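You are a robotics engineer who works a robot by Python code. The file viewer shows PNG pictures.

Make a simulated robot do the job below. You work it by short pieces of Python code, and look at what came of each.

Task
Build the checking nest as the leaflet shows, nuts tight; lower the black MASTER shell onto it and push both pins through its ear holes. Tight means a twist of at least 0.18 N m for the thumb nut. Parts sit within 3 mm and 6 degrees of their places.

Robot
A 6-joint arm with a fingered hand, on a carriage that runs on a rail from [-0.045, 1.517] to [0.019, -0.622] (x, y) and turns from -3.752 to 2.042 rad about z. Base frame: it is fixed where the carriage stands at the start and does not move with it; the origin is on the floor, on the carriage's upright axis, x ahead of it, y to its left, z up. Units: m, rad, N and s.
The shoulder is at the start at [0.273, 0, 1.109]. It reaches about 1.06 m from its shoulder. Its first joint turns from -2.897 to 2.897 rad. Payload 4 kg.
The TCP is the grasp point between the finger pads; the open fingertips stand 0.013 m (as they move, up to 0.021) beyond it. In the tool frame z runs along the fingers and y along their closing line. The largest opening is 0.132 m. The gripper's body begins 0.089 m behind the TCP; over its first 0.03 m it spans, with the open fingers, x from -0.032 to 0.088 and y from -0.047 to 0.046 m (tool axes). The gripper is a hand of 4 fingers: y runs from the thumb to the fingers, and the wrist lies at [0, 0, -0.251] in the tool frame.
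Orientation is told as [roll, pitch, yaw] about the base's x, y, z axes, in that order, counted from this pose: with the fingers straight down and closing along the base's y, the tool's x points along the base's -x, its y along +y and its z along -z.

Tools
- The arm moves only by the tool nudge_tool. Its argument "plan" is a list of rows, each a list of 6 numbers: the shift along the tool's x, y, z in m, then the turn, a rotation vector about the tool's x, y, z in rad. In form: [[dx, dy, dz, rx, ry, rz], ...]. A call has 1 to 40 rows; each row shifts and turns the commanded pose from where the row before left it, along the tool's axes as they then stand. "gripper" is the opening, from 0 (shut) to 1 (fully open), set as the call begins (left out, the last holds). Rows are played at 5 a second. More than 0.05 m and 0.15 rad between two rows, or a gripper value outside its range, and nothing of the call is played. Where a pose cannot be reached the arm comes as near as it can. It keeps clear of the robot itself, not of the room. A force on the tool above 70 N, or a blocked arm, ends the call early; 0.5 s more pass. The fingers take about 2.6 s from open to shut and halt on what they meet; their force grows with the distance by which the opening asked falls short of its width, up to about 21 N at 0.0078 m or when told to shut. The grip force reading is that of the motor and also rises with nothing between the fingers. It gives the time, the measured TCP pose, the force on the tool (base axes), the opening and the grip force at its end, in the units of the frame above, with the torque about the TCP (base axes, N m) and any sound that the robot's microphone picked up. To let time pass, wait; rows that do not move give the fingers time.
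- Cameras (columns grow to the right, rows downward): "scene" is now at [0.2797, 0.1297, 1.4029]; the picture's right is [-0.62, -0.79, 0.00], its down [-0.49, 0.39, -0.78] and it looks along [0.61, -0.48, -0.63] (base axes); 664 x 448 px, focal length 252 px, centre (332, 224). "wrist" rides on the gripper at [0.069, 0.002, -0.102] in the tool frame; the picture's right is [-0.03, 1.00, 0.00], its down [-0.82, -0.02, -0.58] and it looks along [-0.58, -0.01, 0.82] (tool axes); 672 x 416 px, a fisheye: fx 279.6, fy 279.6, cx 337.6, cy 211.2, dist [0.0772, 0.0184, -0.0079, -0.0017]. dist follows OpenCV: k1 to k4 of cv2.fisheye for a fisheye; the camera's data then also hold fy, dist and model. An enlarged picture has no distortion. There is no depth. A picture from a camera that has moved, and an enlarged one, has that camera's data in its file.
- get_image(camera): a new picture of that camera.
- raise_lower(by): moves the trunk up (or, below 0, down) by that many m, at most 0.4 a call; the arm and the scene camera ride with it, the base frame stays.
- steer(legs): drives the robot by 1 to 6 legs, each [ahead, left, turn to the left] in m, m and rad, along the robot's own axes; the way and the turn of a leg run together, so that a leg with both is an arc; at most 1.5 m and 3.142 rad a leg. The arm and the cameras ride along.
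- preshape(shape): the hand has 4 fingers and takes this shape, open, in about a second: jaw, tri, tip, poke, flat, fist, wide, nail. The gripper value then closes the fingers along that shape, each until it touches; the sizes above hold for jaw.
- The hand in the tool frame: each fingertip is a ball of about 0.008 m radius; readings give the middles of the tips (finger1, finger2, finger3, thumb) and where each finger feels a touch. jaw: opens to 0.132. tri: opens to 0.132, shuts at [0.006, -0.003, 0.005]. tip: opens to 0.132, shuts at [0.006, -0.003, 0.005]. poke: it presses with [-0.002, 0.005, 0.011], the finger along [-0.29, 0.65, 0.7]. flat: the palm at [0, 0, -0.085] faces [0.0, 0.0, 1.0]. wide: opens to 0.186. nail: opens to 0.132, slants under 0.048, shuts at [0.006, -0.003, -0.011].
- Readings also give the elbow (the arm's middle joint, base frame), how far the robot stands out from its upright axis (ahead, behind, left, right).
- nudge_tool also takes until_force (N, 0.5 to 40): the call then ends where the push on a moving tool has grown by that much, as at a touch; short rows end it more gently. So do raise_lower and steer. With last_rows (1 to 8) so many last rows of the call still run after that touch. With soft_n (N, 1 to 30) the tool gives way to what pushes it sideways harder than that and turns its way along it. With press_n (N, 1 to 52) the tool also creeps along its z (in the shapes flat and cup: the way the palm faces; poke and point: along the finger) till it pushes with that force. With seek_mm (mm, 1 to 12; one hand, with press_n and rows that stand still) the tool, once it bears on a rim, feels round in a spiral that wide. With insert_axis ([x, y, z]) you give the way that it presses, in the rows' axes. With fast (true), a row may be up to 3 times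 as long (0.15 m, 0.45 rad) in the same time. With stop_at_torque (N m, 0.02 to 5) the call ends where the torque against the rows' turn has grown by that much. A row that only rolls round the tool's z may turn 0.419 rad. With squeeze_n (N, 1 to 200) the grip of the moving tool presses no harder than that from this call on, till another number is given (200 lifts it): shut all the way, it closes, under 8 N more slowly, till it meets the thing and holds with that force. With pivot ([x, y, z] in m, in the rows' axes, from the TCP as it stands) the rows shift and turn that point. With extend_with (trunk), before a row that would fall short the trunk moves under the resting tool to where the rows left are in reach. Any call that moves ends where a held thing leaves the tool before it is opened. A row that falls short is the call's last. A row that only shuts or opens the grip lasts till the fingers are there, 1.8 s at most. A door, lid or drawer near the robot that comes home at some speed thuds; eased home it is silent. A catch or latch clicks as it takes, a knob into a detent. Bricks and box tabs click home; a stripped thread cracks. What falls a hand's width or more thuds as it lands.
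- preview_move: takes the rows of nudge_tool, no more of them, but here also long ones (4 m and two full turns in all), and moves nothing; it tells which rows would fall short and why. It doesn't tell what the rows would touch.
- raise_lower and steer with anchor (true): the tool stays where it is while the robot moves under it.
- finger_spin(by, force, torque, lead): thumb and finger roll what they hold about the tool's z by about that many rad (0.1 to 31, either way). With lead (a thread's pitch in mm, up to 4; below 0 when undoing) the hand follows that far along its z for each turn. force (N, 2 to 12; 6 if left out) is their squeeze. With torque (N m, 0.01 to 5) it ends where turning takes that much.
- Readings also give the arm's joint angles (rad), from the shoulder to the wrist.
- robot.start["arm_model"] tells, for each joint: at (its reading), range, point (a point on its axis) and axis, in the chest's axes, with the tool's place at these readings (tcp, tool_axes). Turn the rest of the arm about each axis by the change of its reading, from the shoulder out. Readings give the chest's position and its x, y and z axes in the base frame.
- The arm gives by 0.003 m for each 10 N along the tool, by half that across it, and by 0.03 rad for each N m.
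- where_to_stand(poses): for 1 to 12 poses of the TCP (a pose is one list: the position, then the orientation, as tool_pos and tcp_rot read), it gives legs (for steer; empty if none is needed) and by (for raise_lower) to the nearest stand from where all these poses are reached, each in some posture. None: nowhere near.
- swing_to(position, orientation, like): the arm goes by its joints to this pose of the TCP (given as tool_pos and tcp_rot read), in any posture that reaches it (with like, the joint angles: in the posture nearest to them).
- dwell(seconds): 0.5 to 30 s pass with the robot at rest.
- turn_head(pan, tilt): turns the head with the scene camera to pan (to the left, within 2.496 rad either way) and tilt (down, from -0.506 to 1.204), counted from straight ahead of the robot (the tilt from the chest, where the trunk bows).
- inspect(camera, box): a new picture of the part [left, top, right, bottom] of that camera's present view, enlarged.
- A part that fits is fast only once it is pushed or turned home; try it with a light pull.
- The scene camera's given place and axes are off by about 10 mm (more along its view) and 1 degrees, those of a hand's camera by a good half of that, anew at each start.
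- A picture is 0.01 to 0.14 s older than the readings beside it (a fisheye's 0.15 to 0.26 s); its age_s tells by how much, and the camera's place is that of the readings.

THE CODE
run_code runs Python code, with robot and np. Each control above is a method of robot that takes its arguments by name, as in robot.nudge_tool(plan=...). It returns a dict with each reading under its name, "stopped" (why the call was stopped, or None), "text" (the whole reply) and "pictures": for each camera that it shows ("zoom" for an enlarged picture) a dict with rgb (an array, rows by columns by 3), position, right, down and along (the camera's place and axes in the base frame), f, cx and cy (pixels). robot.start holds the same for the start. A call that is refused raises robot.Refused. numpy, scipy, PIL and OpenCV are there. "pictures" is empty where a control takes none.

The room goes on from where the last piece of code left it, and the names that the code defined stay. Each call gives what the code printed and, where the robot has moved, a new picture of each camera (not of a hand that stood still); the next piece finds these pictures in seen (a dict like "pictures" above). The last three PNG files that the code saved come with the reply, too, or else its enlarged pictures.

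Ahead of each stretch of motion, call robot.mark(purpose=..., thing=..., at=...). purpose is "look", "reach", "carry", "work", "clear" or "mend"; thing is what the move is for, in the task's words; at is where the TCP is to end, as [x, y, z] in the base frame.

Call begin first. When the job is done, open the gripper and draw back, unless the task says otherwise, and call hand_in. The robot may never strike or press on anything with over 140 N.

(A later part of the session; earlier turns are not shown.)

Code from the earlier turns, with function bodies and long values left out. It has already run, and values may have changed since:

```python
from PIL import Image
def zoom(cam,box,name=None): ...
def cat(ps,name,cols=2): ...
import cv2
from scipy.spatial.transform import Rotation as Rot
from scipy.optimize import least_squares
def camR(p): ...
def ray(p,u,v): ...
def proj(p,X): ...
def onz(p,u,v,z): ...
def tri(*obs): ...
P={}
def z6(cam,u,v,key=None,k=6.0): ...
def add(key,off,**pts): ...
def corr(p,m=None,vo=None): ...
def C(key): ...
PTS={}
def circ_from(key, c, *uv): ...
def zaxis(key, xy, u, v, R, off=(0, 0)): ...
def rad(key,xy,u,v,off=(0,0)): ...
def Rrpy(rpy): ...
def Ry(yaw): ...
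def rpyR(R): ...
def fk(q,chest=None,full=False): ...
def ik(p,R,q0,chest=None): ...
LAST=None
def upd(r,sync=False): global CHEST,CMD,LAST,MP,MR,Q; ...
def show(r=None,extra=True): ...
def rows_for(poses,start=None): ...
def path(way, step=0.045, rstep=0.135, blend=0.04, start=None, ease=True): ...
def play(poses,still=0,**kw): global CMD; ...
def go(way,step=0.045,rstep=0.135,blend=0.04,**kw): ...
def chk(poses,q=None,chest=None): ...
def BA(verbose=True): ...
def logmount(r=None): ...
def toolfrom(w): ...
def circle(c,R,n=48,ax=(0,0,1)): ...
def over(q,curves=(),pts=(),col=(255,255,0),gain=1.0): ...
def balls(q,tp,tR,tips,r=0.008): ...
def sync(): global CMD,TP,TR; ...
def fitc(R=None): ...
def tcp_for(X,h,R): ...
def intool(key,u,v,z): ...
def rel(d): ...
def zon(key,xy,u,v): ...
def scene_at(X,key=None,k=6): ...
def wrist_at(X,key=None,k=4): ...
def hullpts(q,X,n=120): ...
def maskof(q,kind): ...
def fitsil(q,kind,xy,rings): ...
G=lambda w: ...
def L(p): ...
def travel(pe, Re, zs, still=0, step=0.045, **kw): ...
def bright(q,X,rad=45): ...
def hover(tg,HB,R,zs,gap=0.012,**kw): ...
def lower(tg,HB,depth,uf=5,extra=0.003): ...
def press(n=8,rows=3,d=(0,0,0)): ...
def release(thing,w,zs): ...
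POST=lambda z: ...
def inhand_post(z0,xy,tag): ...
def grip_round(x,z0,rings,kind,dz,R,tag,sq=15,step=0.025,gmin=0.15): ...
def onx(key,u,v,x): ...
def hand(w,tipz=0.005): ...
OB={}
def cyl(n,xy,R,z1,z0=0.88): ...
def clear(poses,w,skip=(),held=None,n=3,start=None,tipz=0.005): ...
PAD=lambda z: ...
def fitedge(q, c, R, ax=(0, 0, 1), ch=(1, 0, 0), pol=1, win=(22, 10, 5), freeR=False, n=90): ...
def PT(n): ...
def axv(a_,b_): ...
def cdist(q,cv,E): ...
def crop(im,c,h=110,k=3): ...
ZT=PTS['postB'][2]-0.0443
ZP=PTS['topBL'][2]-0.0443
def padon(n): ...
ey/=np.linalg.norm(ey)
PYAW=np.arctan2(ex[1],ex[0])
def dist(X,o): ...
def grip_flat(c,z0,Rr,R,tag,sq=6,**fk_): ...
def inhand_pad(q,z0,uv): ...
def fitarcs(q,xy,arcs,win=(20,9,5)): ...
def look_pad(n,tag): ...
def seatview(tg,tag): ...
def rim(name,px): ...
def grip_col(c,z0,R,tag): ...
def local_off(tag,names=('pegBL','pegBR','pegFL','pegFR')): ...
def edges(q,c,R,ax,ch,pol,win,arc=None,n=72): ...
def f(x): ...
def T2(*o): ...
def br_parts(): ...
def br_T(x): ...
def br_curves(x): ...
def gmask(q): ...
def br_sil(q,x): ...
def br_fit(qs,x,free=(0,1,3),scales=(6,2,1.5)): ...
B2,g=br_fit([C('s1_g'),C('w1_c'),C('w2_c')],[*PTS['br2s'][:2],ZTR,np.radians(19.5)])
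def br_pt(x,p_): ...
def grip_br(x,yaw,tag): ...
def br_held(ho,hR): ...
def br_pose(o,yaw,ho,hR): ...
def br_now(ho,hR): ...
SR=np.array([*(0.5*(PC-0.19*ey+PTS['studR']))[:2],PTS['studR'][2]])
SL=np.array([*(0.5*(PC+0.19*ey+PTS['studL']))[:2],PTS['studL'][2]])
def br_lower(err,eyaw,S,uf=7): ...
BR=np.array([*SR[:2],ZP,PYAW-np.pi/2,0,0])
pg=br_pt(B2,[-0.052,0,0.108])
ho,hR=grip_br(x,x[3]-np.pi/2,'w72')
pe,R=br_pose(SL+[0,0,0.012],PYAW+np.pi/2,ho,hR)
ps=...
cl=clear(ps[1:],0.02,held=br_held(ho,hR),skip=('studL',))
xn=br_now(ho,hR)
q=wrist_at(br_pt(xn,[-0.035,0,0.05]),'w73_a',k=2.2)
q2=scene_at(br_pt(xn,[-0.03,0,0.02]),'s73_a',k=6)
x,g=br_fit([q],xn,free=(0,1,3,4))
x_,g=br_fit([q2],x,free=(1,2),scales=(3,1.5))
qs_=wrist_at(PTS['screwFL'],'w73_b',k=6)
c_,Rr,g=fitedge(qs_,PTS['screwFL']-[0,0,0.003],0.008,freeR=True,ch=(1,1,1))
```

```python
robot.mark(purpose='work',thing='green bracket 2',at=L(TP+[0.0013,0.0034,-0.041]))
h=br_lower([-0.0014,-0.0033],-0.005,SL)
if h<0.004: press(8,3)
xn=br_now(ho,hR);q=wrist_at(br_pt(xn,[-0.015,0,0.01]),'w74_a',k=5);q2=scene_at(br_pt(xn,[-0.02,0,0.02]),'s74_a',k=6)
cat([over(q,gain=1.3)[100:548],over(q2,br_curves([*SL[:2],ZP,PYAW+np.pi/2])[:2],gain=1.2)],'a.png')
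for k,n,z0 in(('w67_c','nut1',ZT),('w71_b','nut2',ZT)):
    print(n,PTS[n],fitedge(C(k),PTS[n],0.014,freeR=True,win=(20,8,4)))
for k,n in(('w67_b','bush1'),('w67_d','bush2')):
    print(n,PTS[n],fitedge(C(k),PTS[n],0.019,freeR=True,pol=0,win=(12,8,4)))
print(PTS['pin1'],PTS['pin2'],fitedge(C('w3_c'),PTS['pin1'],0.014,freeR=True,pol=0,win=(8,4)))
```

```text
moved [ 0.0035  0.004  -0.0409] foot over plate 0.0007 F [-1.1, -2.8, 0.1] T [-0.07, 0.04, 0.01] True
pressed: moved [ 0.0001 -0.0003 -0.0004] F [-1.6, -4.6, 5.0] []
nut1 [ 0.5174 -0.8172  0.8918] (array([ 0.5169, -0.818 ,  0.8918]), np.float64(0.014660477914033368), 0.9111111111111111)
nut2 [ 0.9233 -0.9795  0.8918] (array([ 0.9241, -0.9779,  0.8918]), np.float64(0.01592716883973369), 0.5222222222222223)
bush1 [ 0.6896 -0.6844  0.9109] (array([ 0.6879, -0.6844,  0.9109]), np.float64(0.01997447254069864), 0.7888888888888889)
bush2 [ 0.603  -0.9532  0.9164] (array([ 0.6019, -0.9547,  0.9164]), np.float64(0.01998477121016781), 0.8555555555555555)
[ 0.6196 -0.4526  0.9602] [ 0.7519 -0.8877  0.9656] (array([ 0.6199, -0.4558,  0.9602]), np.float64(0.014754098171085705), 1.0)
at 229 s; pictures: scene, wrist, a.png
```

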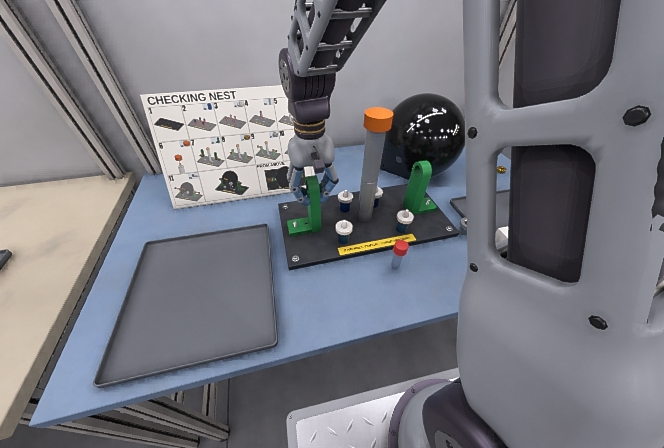

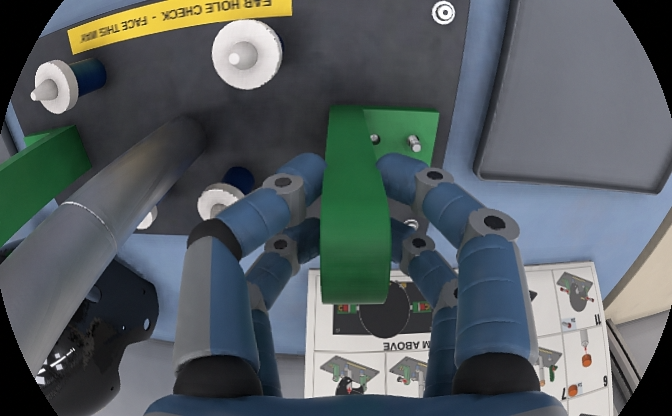

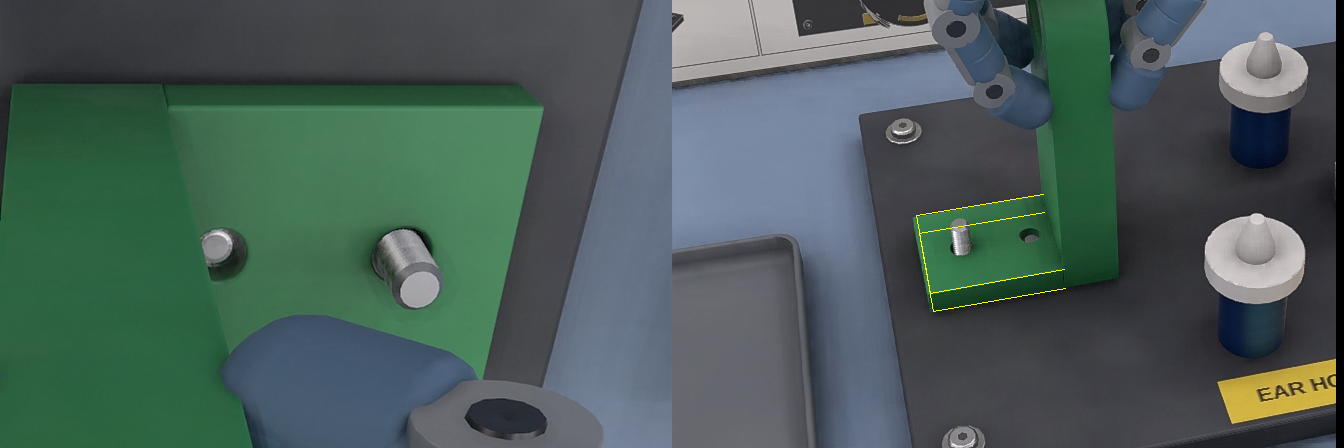

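```python
release('green bracket 2',0.05,1.075)
BL=np.array([*SL[:2],ZP,PYAW+np.pi/2,0,0]);cyl('brL',br_pt(BL,[-0.052,0,0]),0.026,ZP+0.152);cyl('brL_foot',br_pt(BL,[-0.01,0,0]),0.03,ZP+0.012)
t2,R2_=toolfrom(P['w2_a']);q=C('s2_a')
def ray_tool(q,u,v,t,R,y):
    o,d=ray(q,u,v);o=R.T@(o-t);d=R.T@d;return o+d*(y-o[1])/d[1]
for y in(-0.01,-0.02):
    print(y,[ray_tool(q,u,v,t2,R2_,y).round(4).tolist() for u,v in[(404,153),(455,153),(418,228),(458,226),(403,146),(452,145)]])
t,R_=toolfrom(P['w20_a']);print(t)
Image.fromarray(cv2.resize(np.clip(255*(q['rgb'][90:330,330:520]/255.)**0.6,0,255).astype(np.uint8),None,fx=3,fy=3,interpolation=cv2.INTER_CUBIC)).save('a.png')
```

```text
-0.01 [[-0.0312, -0.01, -0.1355], [-0.0519, -0.01, -0.1342], [-0.034, -0.01, -0.1048], [-0.0517, -0.01, -0.1041], [-0.0311, -0.01, -0.1381], [-0.0508, -0.01, -0.1372]]
-0.02 [[-0.0304, -0.02, -0.1387], [-0.0504, -0.02, -0.1374], [-0.0332, -0.02, -0.1091], [-0.0502, -0.02, -0.1084], [-0.0303, -0.02, -0.1412], [-0.0493, -0.02, -0.1404]]
[ 0.5956 -0.007   0.918 ]
at 232 s; pictures: scene, wrist, a.png
```

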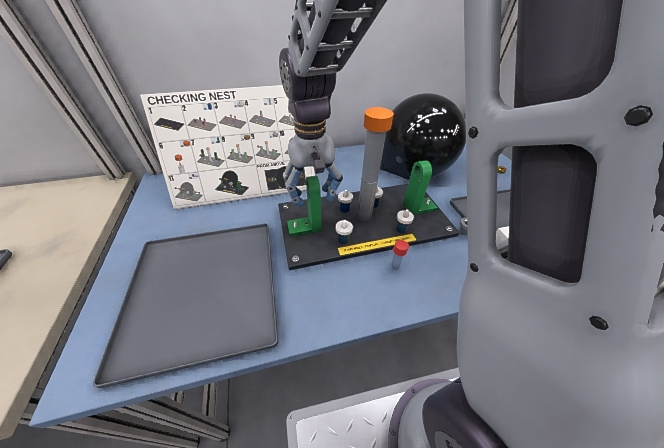

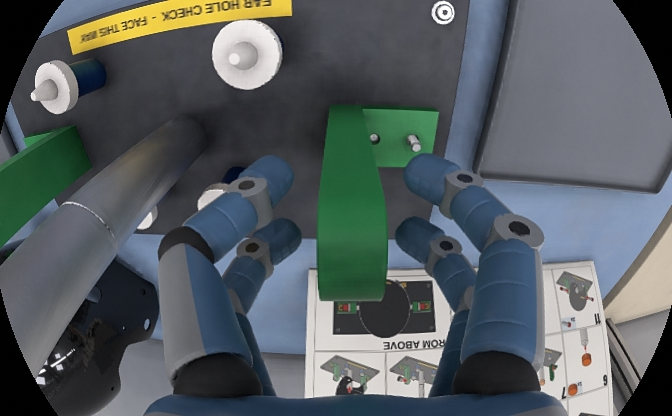

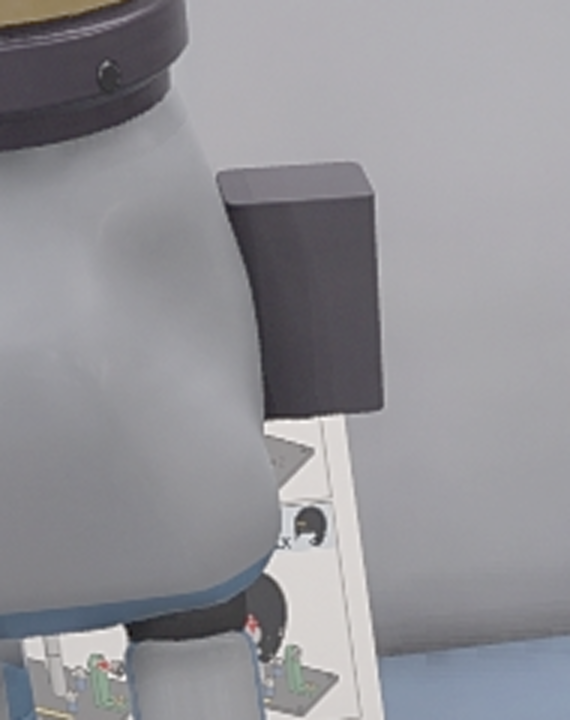

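```python
pn=np.array([0.5172,-0.8178,ZT+0.012]);R=Ry(-np.pi)
OB['block']=('b',np.array([0.625,-0.789,0.90]),np.eye(3),np.array([0.026,0.056,0.023]))
robot.mark(purpose='reach',thing='thumb nut 1',at=L([pn[0],pn[1],ZT+0.015]))
ps=path([([TP[0],TP[1],1.08],TR),([0.63,-0.36,1.08],Ry(-0.7)),([0.56,-0.60,1.05],Ry(-2.0)),([pn[0],pn[1],1.0],R)],blend=0.025);chk(ps);cl=clear(ps[2:],0.05);print(cl);assert cl[0][1]>0.01
play(ps);upd(robot.preshape(shape='tip'));show();sync()
q=wrist_at(pn,'w75_a',k=4);c,Rr,g=fitedge(q,pn,0.015,freeR=True,win=(20,8,4));print(c,Rr,g)
go([([c[0],c[1],ZT+0.06],R)],step=0.012,gripper=G(0.036),still=1);show();sync()
q=wrist_at(pn,'w76_a',k=3);c,Rr,g=fitedge(q,c,0.015,freeR=True,win=(20,8,4));print(c,Rr,g,TP)
Image.fromarray(over(q,[circle(c,Rr)])).save('a.png')
```

```text
n 27 worst 0.0 qmin [-0.2049 -0.1146  1.8524 -0.0013  0.8161 -1.4152] qmax [1.0885 0.3313 2.3447 0.0001 1.0135 0.4867]
[('brL', 0.019), ('column_cap', 0.035), ('column', 0.037)]
t 239.0 pos [0.5182, -0.8162, 0.9974] rot [-0.003, -0.004, 3.142] F [0.5, -0.4, -0.5] T [-0.05, -0.01, 0.0] w 0.124 ff 0.1 stop: None
    fingertips: [[0.0184, 0.0725, 0.0058], [-0.0179, 0.0726, 0.0065], [-0.0186, -0.073, 0.0069], [0.0195, -0.0728, 0.0063]]
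    joint angles: [1.075, 0.335, 0.0, 1.991, -0.003, 0.82, 0.494]
[ 0.518  -0.8193  0.8915] 0.014645073502153865 0.9
t 241.0 pos [0.517, -0.8191, 0.9382] rot [0.0, 0.004, 3.141] F [0.1, 0.2, 0.0] T [-0.03, 0.0, -0.03] w 0.0408 ff 0.0 stop: None
    fingertips: [[0.0176, 0.0258, 0.0046], [-0.0176, 0.0259, 0.0055], [-0.018, -0.0265, 0.0053], [0.0192, -0.031, 0.0045]]
    joint angles: [1.082, 0.428, 0.0, 2.04, 0.007, 0.674, 0.48]
    joints allow a turn about the tool's z of: [2.443, -3.491]
[ 0.5177 -0.8193  0.8915] 0.01473819001785383 0.9111111111111111 [ 0.5178 -0.8183  0.9384]
at 241 s; pictures: scene, wrist, a.png
```

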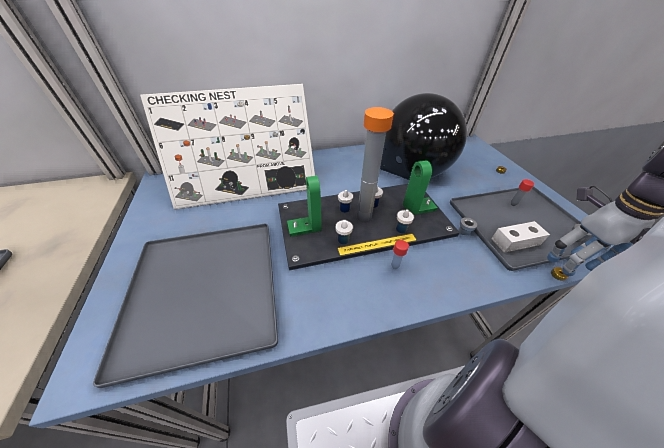

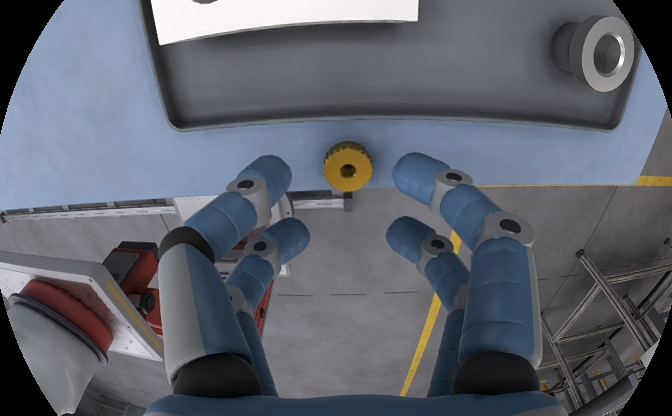

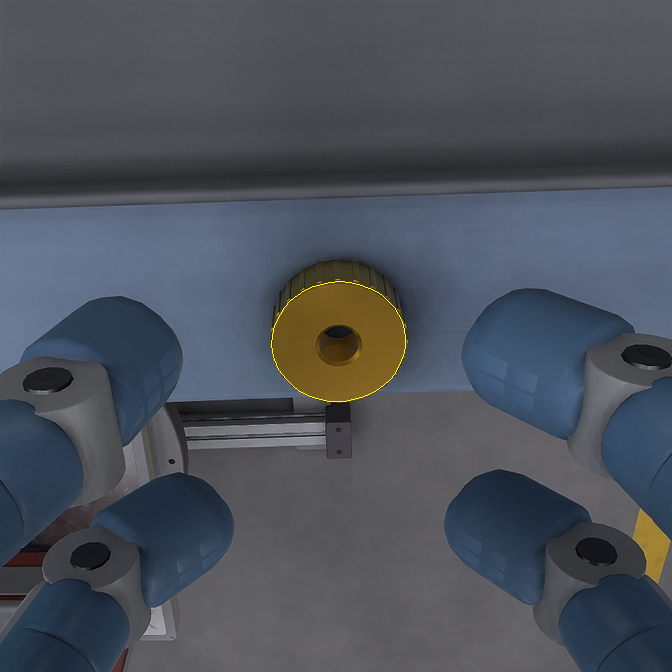

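```python
c2=grip_flat(c,ZT,0.0148,R,'w77',sq=7,win=(20,8,4))
q=wrist_at(c2,'w78_a',k=6);c3,Rr,g=fitedge(q,c2,0.0046,pol=0,freeR=True,win=(25,10,5));print(TR.T@(c3-TP),Rr,g,LAST['fingertips'])
Image.fromarray(over(q,[circle(c3,Rr),circle(c3,0.0148)],gain=1.3)[100:548]).save('a.png')
```

```text
before closing: in tool [ 0.0024 -0.0023  0.0009] fit 0.72 tcp z 0.0129 F [-0.2, -0.5, 0.8] True
w 0.0062 ff 7.1 F [-0.4, -0.2, 3.9] touch [[0.0138, 0.0056, 0.0042], [-0.0127, 0.0036, 0.0038], [-0.0139, -0.0044, 0.0051], [0.0145, -0.0094, 0.0069]] (array([ 0.001 , -0.0021]), np.float64(0.012231547124280196), np.float64(0.00405)) tcp z 0.0137
[ 0.0015 -0.0005  0.0017] 0.005136397954389856 0.9555555555555556 [[0.018, 0.0085, 0.0043], [-0.018, 0.0055, 0.0041], [-0.0181, -0.0083, 0.0035], [0.0192, -0.0112, 0.0043]]
at 247 s; pictures: scene, wrist, a.png
```

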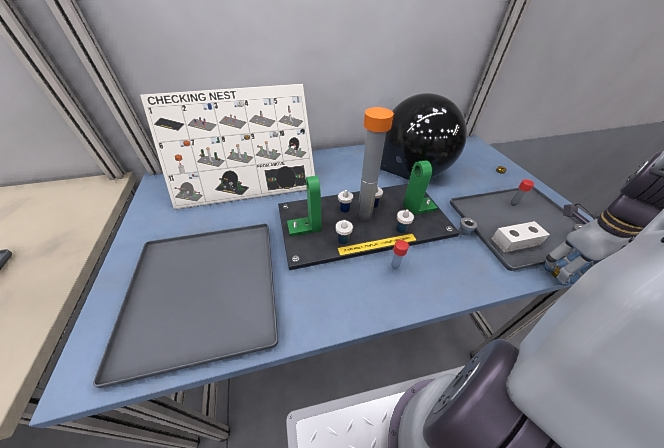

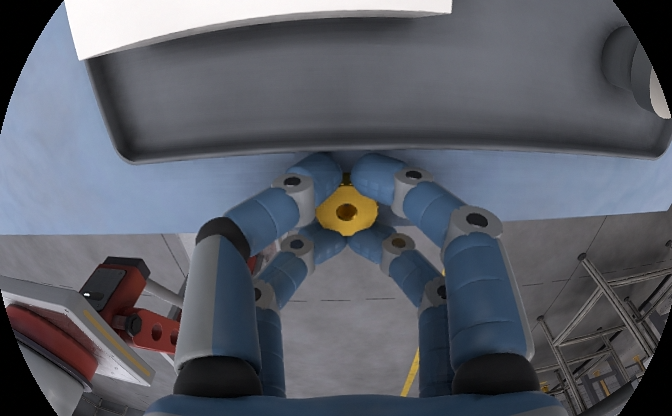

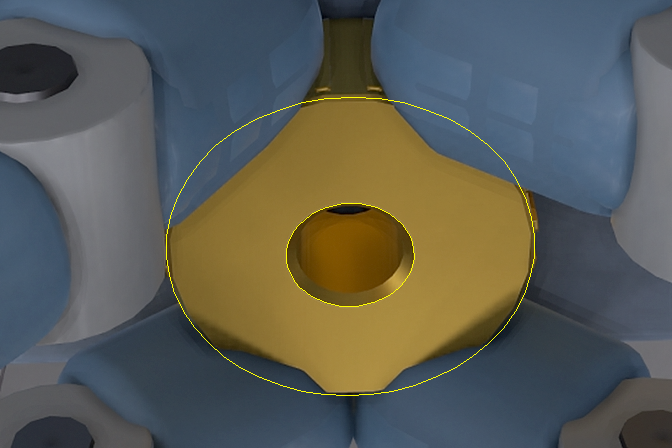

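```python
HT=np.array([0.0012,-0.0005,0.0025]);HB=HT+[0,0,0.012]
for n,Bx in(('brR',BR),('brL',BL)):
    o_,Rb=br_T(Bx);OB[n]=('b',br_pt(Bx,[-0.052,0,0.075]),Rb,np.array([0.012,0.024,0.076]));OB[n+'_foot']=('b',br_pt(Bx,[-0.0115,0,0.006]),Rb,np.array([0.0285,0.024,0.006]))
R=Ry(PYAW+np.pi/2);tg=SR.copy();pe=tcp_for(tg+[0,0,0.013],HB,R)
robot.mark(purpose='carry',thing='thumb nut 1',at=L(tcp_for(tg,HB,R)))
ps=path([([TP[0],TP[1],0.97],TR),([0.66,-0.745,0.99],Ry(-4.0)),(pe+[0,-0.04,0.035],R),(pe+[0,-0.003,0.012],R),(pe,R)],blend=0.012);chk(ps);cl=clear(ps[1:],0.006,skip=('studR',));print(cl,clear(ps[1:-2],0.006,skip=('studR',)));assert cl[0][1]>-0.003
play(ps);sync();print('hover err',TP+TR@HB-tg,LAST['stopped'],LAST['grip_width'],LAST['contact_force'],LAST['joint angles'])
q=wrist_at(TP+TR@np.array([0,0,0.03]),'w79_a',k=4);q2=scene_at(tg+[0,0,0.05],'s79_a',k=4)
x,g=br_fit([q],BR,free=(0,1));print(x-BR,g)
cat([over(q,br_curves(x)[:2]+[circle(TP+TR@HT,0.005)],[tg],gain=1.3),over(q2,[circle(TP+TR@HB,0.0148)],[tg],gain=1.3)],'a.png')
```

```text
n 16 worst 0.0 qmin [ 0.4272  0.3738  1.7458 -0.0005  0.6218  0.4776] qmax [1.096  0.5257 2.0452 0.0021 0.8912 2.6895]
[('brR', 0.004), ('shell', 0.015), ('brR_foot', 0.027)] [('shell', 0.016), ('block', 0.041), ('brR', 0.05)]
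hover err [-0.0009  0.0002  0.0111] None 0.0069 [0.6, -0.7, -0.3] [0.415, 0.527, 0.0, 1.826, 0.0, 0.791, 2.691]
[-0.0019 -0.0031  0.      0.      0.      0.    ] 0.30597014925373134
at 250 s; pictures: scene, wrist, a.png
```

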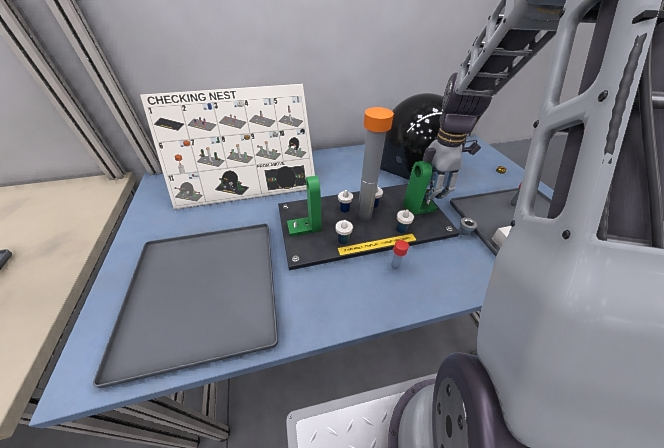

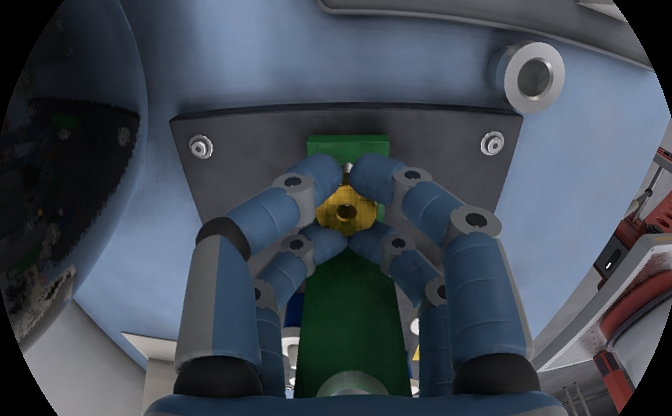

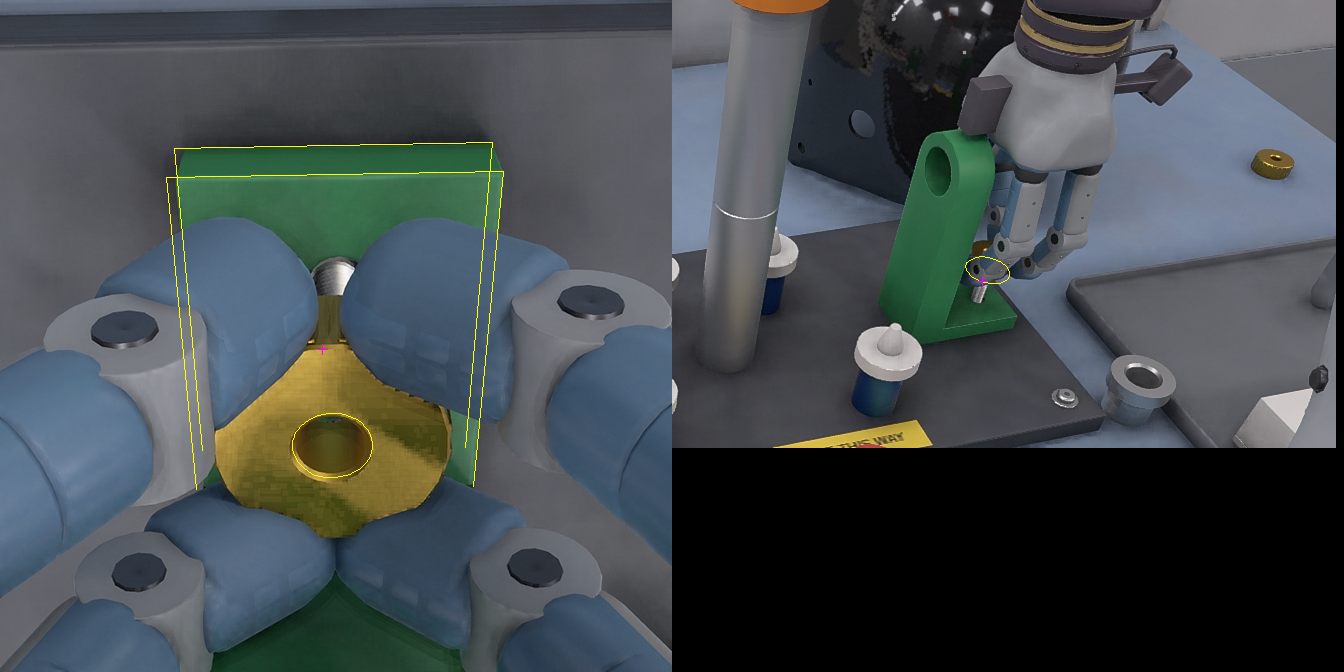

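```python
def screw_reg(names,tag):
    ob=[]
    for n in names:
        q=wrist_at(PTS[n],None,k=6);c_,Rr,g=fitedge(q,PTS[n]-[0,0,0.003],0.0082,ch=(1,1,1),win=(30,12,5));ob.append((q,proj(q,c_)[0],PTS[n]-[0,0,0.003]));print(n,(c_-PTS[n])[:2],round(g,2))
    s=least_squares(lambda d:np.concatenate([proj(q,X+d)[0]-uv for q,uv,X in ob]),np.zeros(3),x_scale=.001);print('plate offset',s.x,np.round(s.fun,1));return s.x
d=screw_reg(('screwFR','screwBR'),'w79')
q=C('w79_a');Xs=onz(q,335,260,ZP+0.0115+d[2])+0.004*ey;print(Xs-SR)
HT=intool('w79_a',332,448,0.0025);HB=HT+[0,0,0.012];print(HT)
```

```text
screwFR [-0.0002 -0.0014] 1.0
screwBR [-0.004 -0.002] 0.77
plate offset [-0.0021 -0.0004 -0.0032] [-0.  -1.5  0.   1.4]
[-0.002  -0.0012 -0.0177]
[ 0.0009 -0.0006  0.0025]
at 250 s; pictures: 619_zoom.png, 621_zoom.png
```

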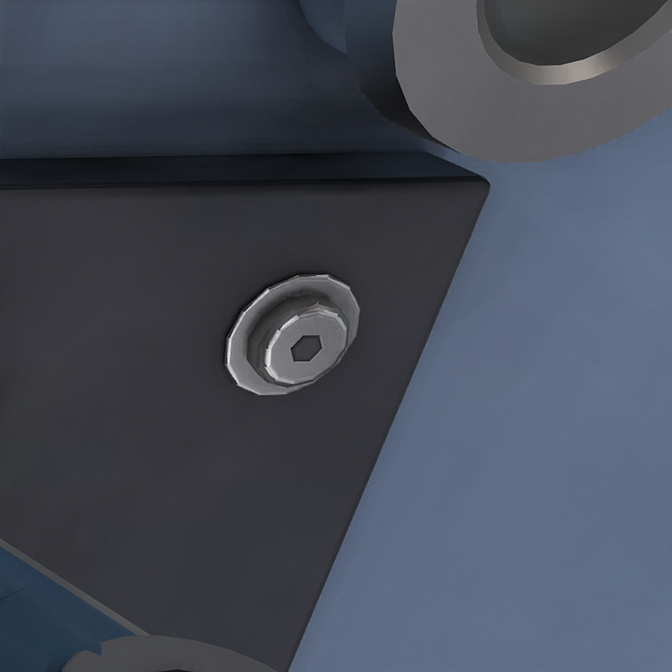

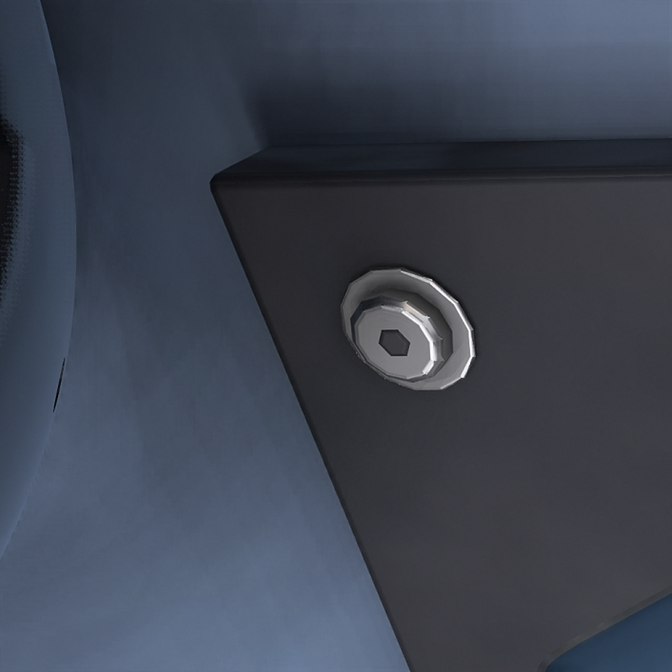

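```python
tg2=SR+[-0.002,-0.0010,-0.003]
robot.mark(purpose='work',thing='thumb nut 1',at=L(tcp_for(tg2,HB,R)))
e=lower(tg2,HB,0.003,uf=3,extra=0.002)
q=wrist_at(TP+TR@np.array([0,0,0.012]),'w80_a',k=5);q2=scene_at(tg+[0,0,0.06],'s80_a',k=5)
cat([over(q,gain=1.3),over(q2,gain=1.3)],'a.png')
```

```text
lowered: foot vs peg top [0.0018 0.0005 0.0018] F [-1.1, 0.3, -0.6] T [-0.02, 0.01, -0.01] stop True []
at 252 s; pictures: scene, wrist, a.png
```

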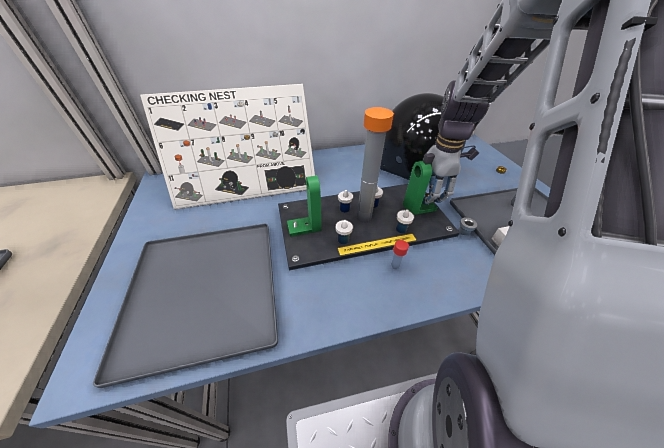

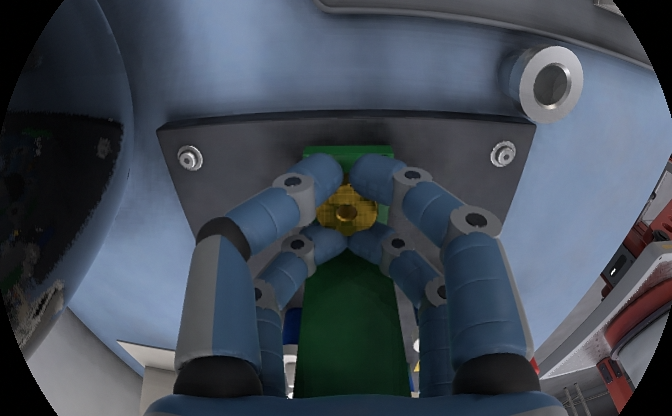

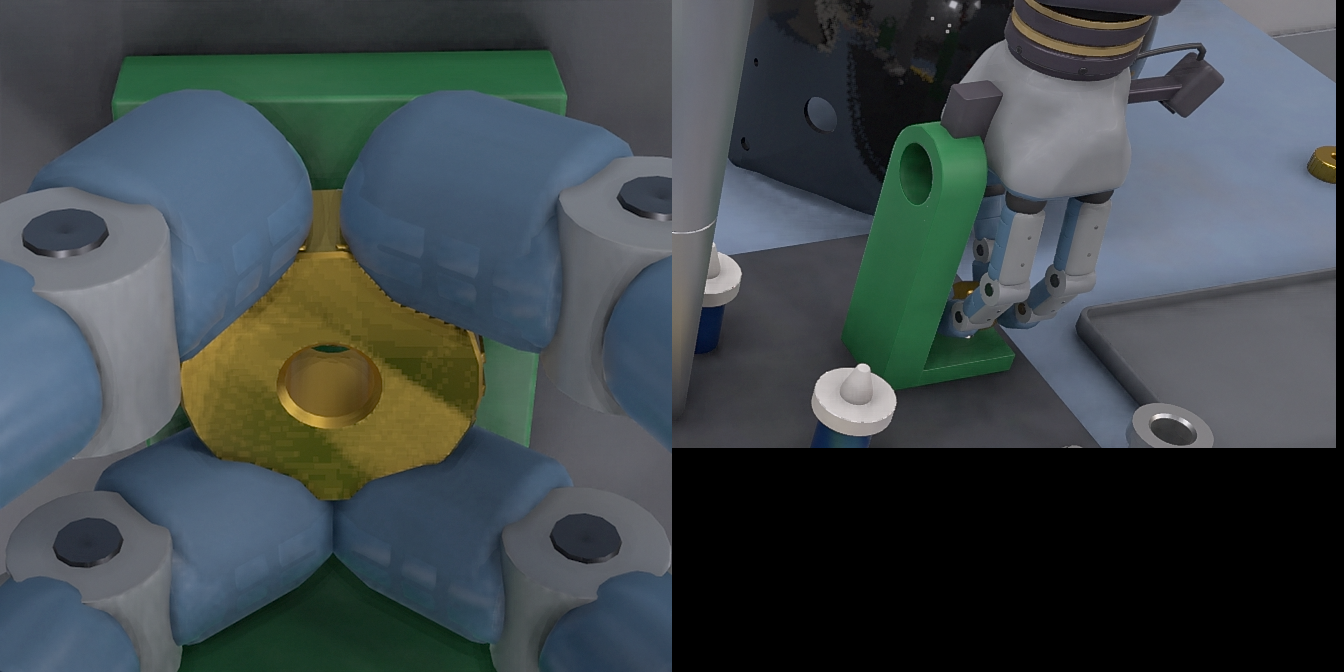

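```python
d=screw_reg(('screwFR','screwBR'),'w80')
q=C('w80_a');a_=onz(q,125,57,ZP+d[2]);b_=onz(q,551,51,ZP+d[2]);a2=onz(q,113,104,ZP+0.0115+d[2]);b2=onz(q,567,97,ZP+0.0115+d[2]);print((a_+b_)/2+0.017*ey-SR,(a2+b2)/2+0.017*ey-SR,np.linalg.norm(a_-b_),np.linalg.norm(a2-b2))
HT=intool('w80_a',329,386,0.0025);HB=HT+[0,0,0.012];print(HT,TP+TR@HB-SR)
Image.fromarray(np.zeros((8,8,3),np.uint8)).save('a.png')
```

```text
screwFR [-0.0011 -0.0011] 0.9
screwBR [-0.0011 -0.0011] 0.84
plate offset [-0.0011 -0.001  -0.    ] [-0.  -0.1  0.   0.1]
[-0.0017 -0.0023 -0.026 ] [-0.0017 -0.0019 -0.0145] 0.04758102260361266 0.04768249641910256
[ 0.0007 -0.0006  0.0025] [-0.0002 -0.0003 -0.0012]
at 252 s; pictures: a.png
```

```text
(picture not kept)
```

```python
p0=TP.copy();play([rel([-0.0011,-0.0011,0])],still=4,press_n=3);show();sync();print(TP-p0,TP+TR@HB-SR)
q=wrist_at(TP+TR@np.array([0,0,0.012]),'w81_a',k=5)
Image.fromarray(over(q,gain=1.3)[30:560]).save('a.png')
```

```text
t 252.8 pos [0.7873, -0.6185, 0.9297] rot [-0.002, 0.0, 1.6] F [0.7, 0.2, 0.0] T [0.04, -0.02, 0.02] w 0.0063 ff 6.5 stop: None
    mean force: [0.06, 0.74, -0.17]
    fingertips: [[0.018, 0.0085, 0.0043], [-0.018, 0.0055, 0.0041], [-0.0175, -0.0071, 0.0039], [0.0198, -0.0101, 0.0044]]
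    touch: [[0.014, 0.0054, 0.004], [-0.0137, 0.0044, 0.0042], [-0.0128, -0.004, 0.0035], [0.0151, -0.0077, 0.0046]]
    joint angles: [0.422, 0.553, 0.0, 1.836, 0.003, 0.752, 2.683]
    joints allow a turn about the tool's z of: [0.175, -5.585]
[-0.0008 -0.0019 -0.0049] [-0.001  -0.0023 -0.0061]
at 253 s; pictures: scene, wrist, a.png
```

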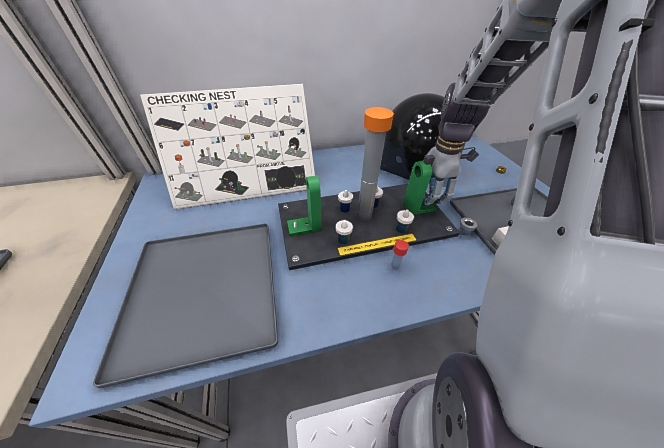

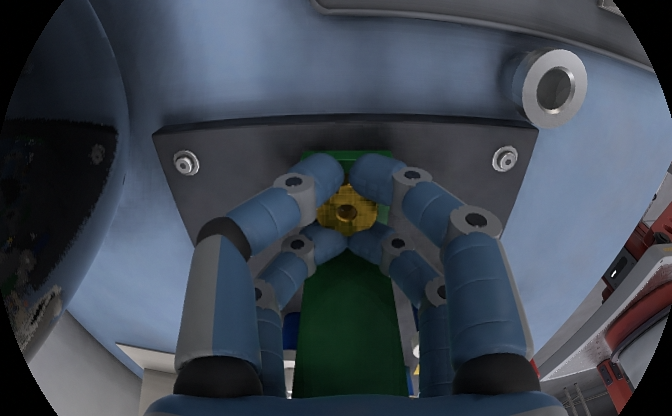

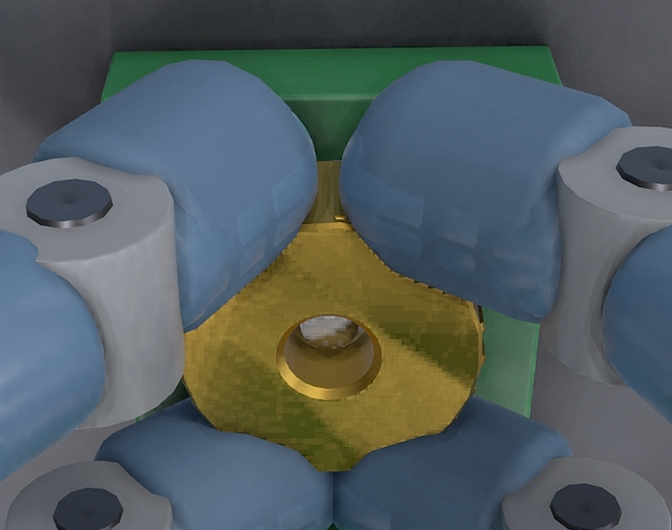

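```python
p0=TP.copy();play([rel([0,0.0004,-0.003]),rel([0,0.0004,-0.006]),rel([0,0.0004,-0.009]),rel([0,0.0004,-0.011])],until_force=3);show();sync();print(TP-p0,TP+TR@HB-SR,'nut over foot',(TP+TR@HB)[2]-ZP-0.0115)
q=wrist_at(TP+TR@np.array([0,0,0.012]),'w82_a',k=5)
Image.fromarray(over(q,gain=1.3)[30:560]).save('a.png')
```

```text
t 254.0 pos [0.7871, -0.6187, 0.9254] rot [-0.002, 0.0, 1.6] F [-0.6, 1.0, 1.5] T [0.0, 0.0, 0.01] w 0.0063 ff 6.9 stop: stopped in row 3: the force on the tool changed by as much as was asked; the commanded pose now lies on the row's line, as far along as the tool got
    fingertips: [[0.0181, 0.007, 0.0026], [-0.018, 0.0055, 0.0041], [-0.0175, -0.0071, 0.0039], [0.0188, -0.0088, 0.0042]]
    touch: [[0.0138, 0.0052, 0.002], [-0.0138, 0.0033, 0.0039], [-0.0139, -0.0043, 0.0038], [0.0133, -0.008, 0.0045]]
    joint angles: [0.421, 0.56, 0.0, 1.84, 0.003, 0.744, 2.684]
    joints allow a turn about the tool's z of: [0.175, -5.585]
    stopped in row 3: the force on the tool changed by as much as was asked; the commanded pose now lies on the row's line, as far along as the tool got
[-0.001   0.0008 -0.004 ] [-0.0021 -0.0014 -0.0101] nut over foot 0.004390832664854693
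at 254 s; pictures: scene, wrist, a.png
```

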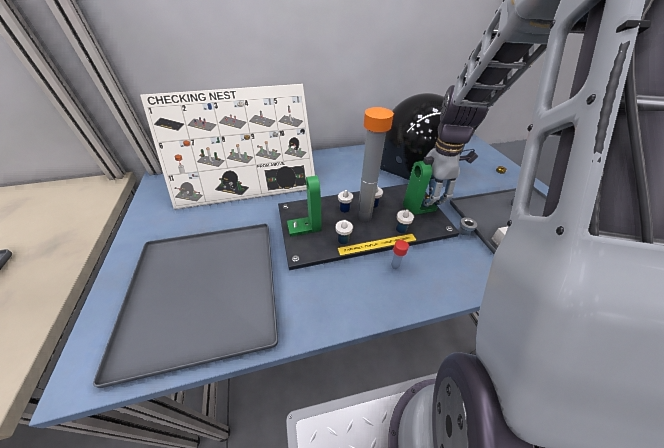

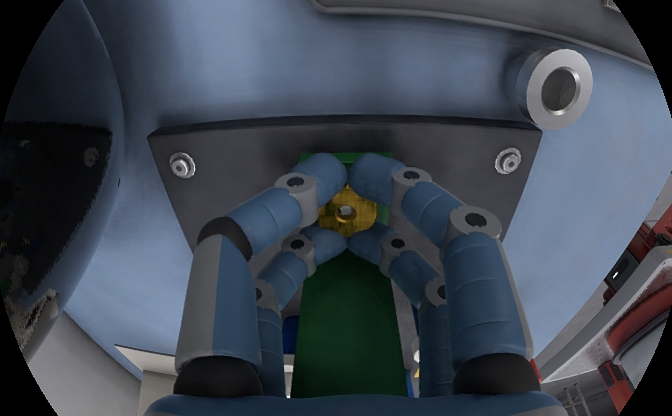

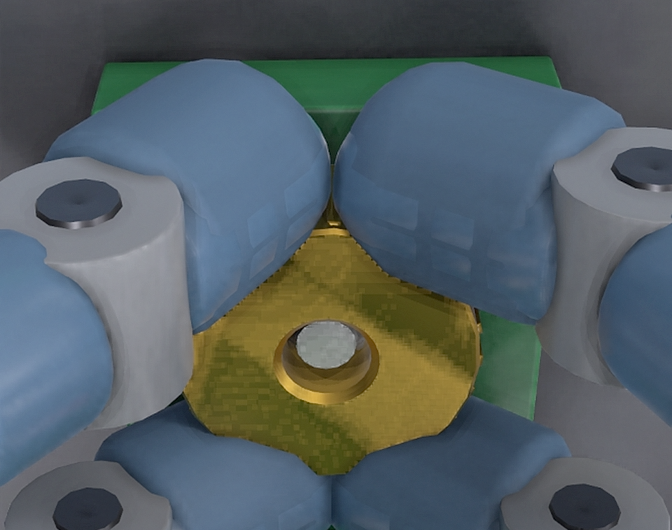

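```python
robot.mark(purpose='work',thing='thumb nut 1',at=L(TP-[0,0,0.004]))
try:
    r=upd(robot.finger_spin(by=1.0,force=6));print(r['text']);sync()
except robot.Refused as ex_: print('refused',ex_)
q=wrist_at(TP+TR@np.array([0,0,0.012]),'w83_a',k=5)
Image.fromarray(over(q,gain=1.3)[30:560]).save('a.png')
```

```text
clock: 268.7
tool_pos: [0.7913, -0.623, 0.9285]
tcp_rot: [-0.001, -0.003, 1.887]
contact_force: [-0.6, 2.0, -0.5]
mean force: [-0.69, 1.33, -0.8]
torque: [0.04, -0.01, 0.02]
grip_width: 0.0031
finger_force: 6.2
shape: tip
fingertips: [[0.0185, 0.0079, 0.0053], [-0.0179, 0.0181, 0.0053], [-0.0178, -0.0138, 0.0049], [0.0177, -0.0043, 0.0057]]
touch: [-, [-0.016, 0.0129, 0.0047], [-0.0141, -0.01, 0.0052], -]
joint angles: [0.426, 0.565, 0.0, 1.817, 0.002, 0.757, 2.395]
elbow: [0.5302, -0.503, 1.427]
trunk travel left (down, up): [-0.405, 0.224]
robot x, y, heading: [0.0123, -0.3926, -0.002]
stands out: [0.843, 0.3, 2.145, 0.463]
chest position: [0.293, -0.3939, 1.0887]
chest axes: [[1.0, -0.0043, 0.0], [0.0043, 1.0, 0.0], [0.0, 0.0, 1.0]]
head pan, tilt: [-0.202, 0.799]
fingers rolled: 0.0
strokes: 0
stopped: the grip shut on nothing
at 269 s; pictures: scene, wrist, a.png
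```

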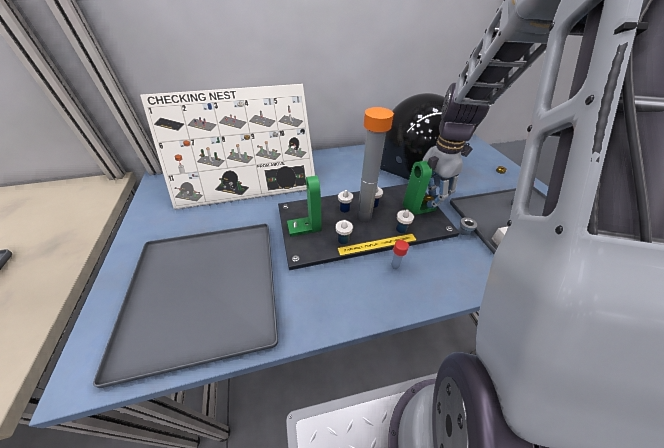

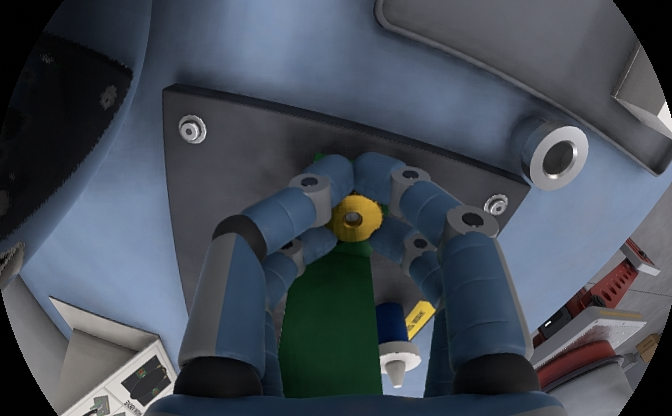

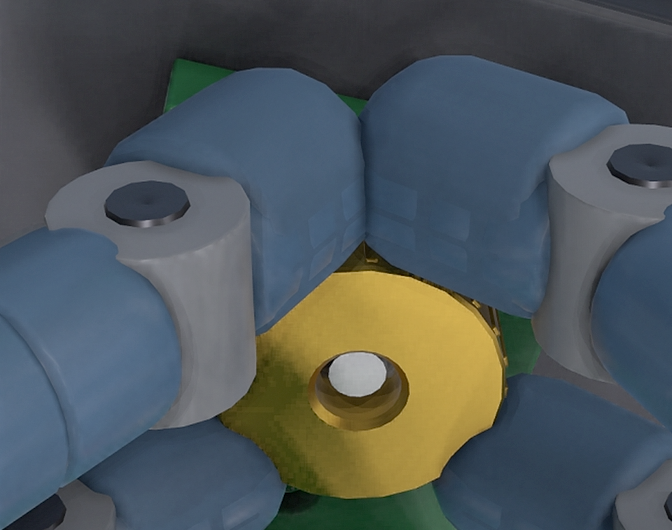

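```python
def dark_contour(q,thr=58):
    im=cv2.GaussianBlur(q['rgb'],(3,3),0).astype(int);m=((im.max(2)<thr)).astype(np.uint8);m=cv2.morphologyEx(m,cv2.MORPH_OPEN,np.ones((5,5),np.uint8));m=cv2.morphologyEx(m,cv2.MORPH_CLOSE,np.ones((9,9),np.uint8))
    cs,_=cv2.findContours(m,cv2.RETR_EXTERNAL,cv2.CHAIN_APPROX_NONE);return max(cs,key=cv2.contourArea)[:,0,:].astype(float)+.5
EP=[]
c_=dark_contour(C('s0_f'),75);EP.append((C('s0_f'),c_[((c_[:,1]<130)&((c_[:,0]<395)|(c_[:,0]>470)))|((c_[:,0]>480)&(c_[:,1]<300))][::6]))
c_=dark_contour(C('s1_i'),75);EP.append((C('s1_i'),c_[((c_[:,1]<150)&(c_[:,0]<490))|((c_[:,0]>490)&(c_[:,1]>230)&(c_[:,1]<320))][::6]))
c_=dark_contour(C('w1_e'),60);EP.append((C('w1_e'),c_[(c_[:,1]>300)&(c_[:,1]<465)&(c_[:,0]>150)&(c_[:,0]<510)][::5]))
qs=scene_at([0.99,-0.69,1.0],'s83_a',k=4.5)
def ell(x): return x[:3],Rot.from_euler('ZY',x[6:8]).as_matrix(),x[3:6]
def f(x):
    c,Re,rr=ell(x);r=[]
    for q,E in EP:
        for u,v in E:
            o,d=ray(q,u,v);o=Re.T@(o-c)/rr;d=Re.T@d/rr;r.append((np.linalg.norm(np.cross(o,d))/np.linalg.norm(d)-1)*0.11)
    return np.array(r)*1000
s=least_squares(f,[0.99,-0.69,1.01,0.13,0.105,0.115,0.5,0],loss='soft_l1',x_scale=[.01]*6+[.1,.1]);print(s.x,np.sqrt(np.mean(s.fun**2)),len(s.fun));EL=s.x
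def ellpts(x,n=40):
    c,Re,rr=ell(x);a_,b_=np.meshgrid(np.linspace(0,2*np.pi,2*n),np.linspace(-np.pi/2,np.pi/2,n));return c+(np.stack([np.cos(a_)*np.cos(b_),np.sin(a_)*np.cos(b_),np.sin(b_)],-1).reshape(-1,3)*rr)@Re.T
ims=[]
for q,E in EP:
    im=q['rgb'].copy();cv2.polylines(im,[cv2.convexHull(proj(q,ellpts(EL)).astype(np.int32))],True,(255,255,0),1)
    for u,v in E: cv2.circle(im,(int(u),int(v)),1,(255,0,0))
    ims.append(im[:500])
ims.append(over(scene_at(br_pt(BR,[-0.03,0,0.07]),None,k=5),br_curves(BR)))
cat(ims,'a.png')
print('ear hole',tri((C('s0_f'),943-664,333),(C('s1_i'),225,331),(C('w1_e'),464,228),(C('w0_a'),294,549)))
```

```text
[ 1.0055 -0.6834  0.9902  0.1354  0.1092  0.129   0.4791  0.671 ] 0.7147052207720513 209
ear hole (array([ 0.9492, -0.5876,  0.9576]), [0.0003, 0.0002, 0.0005, 0.0003])
at 269 s; pictures: a.png
```

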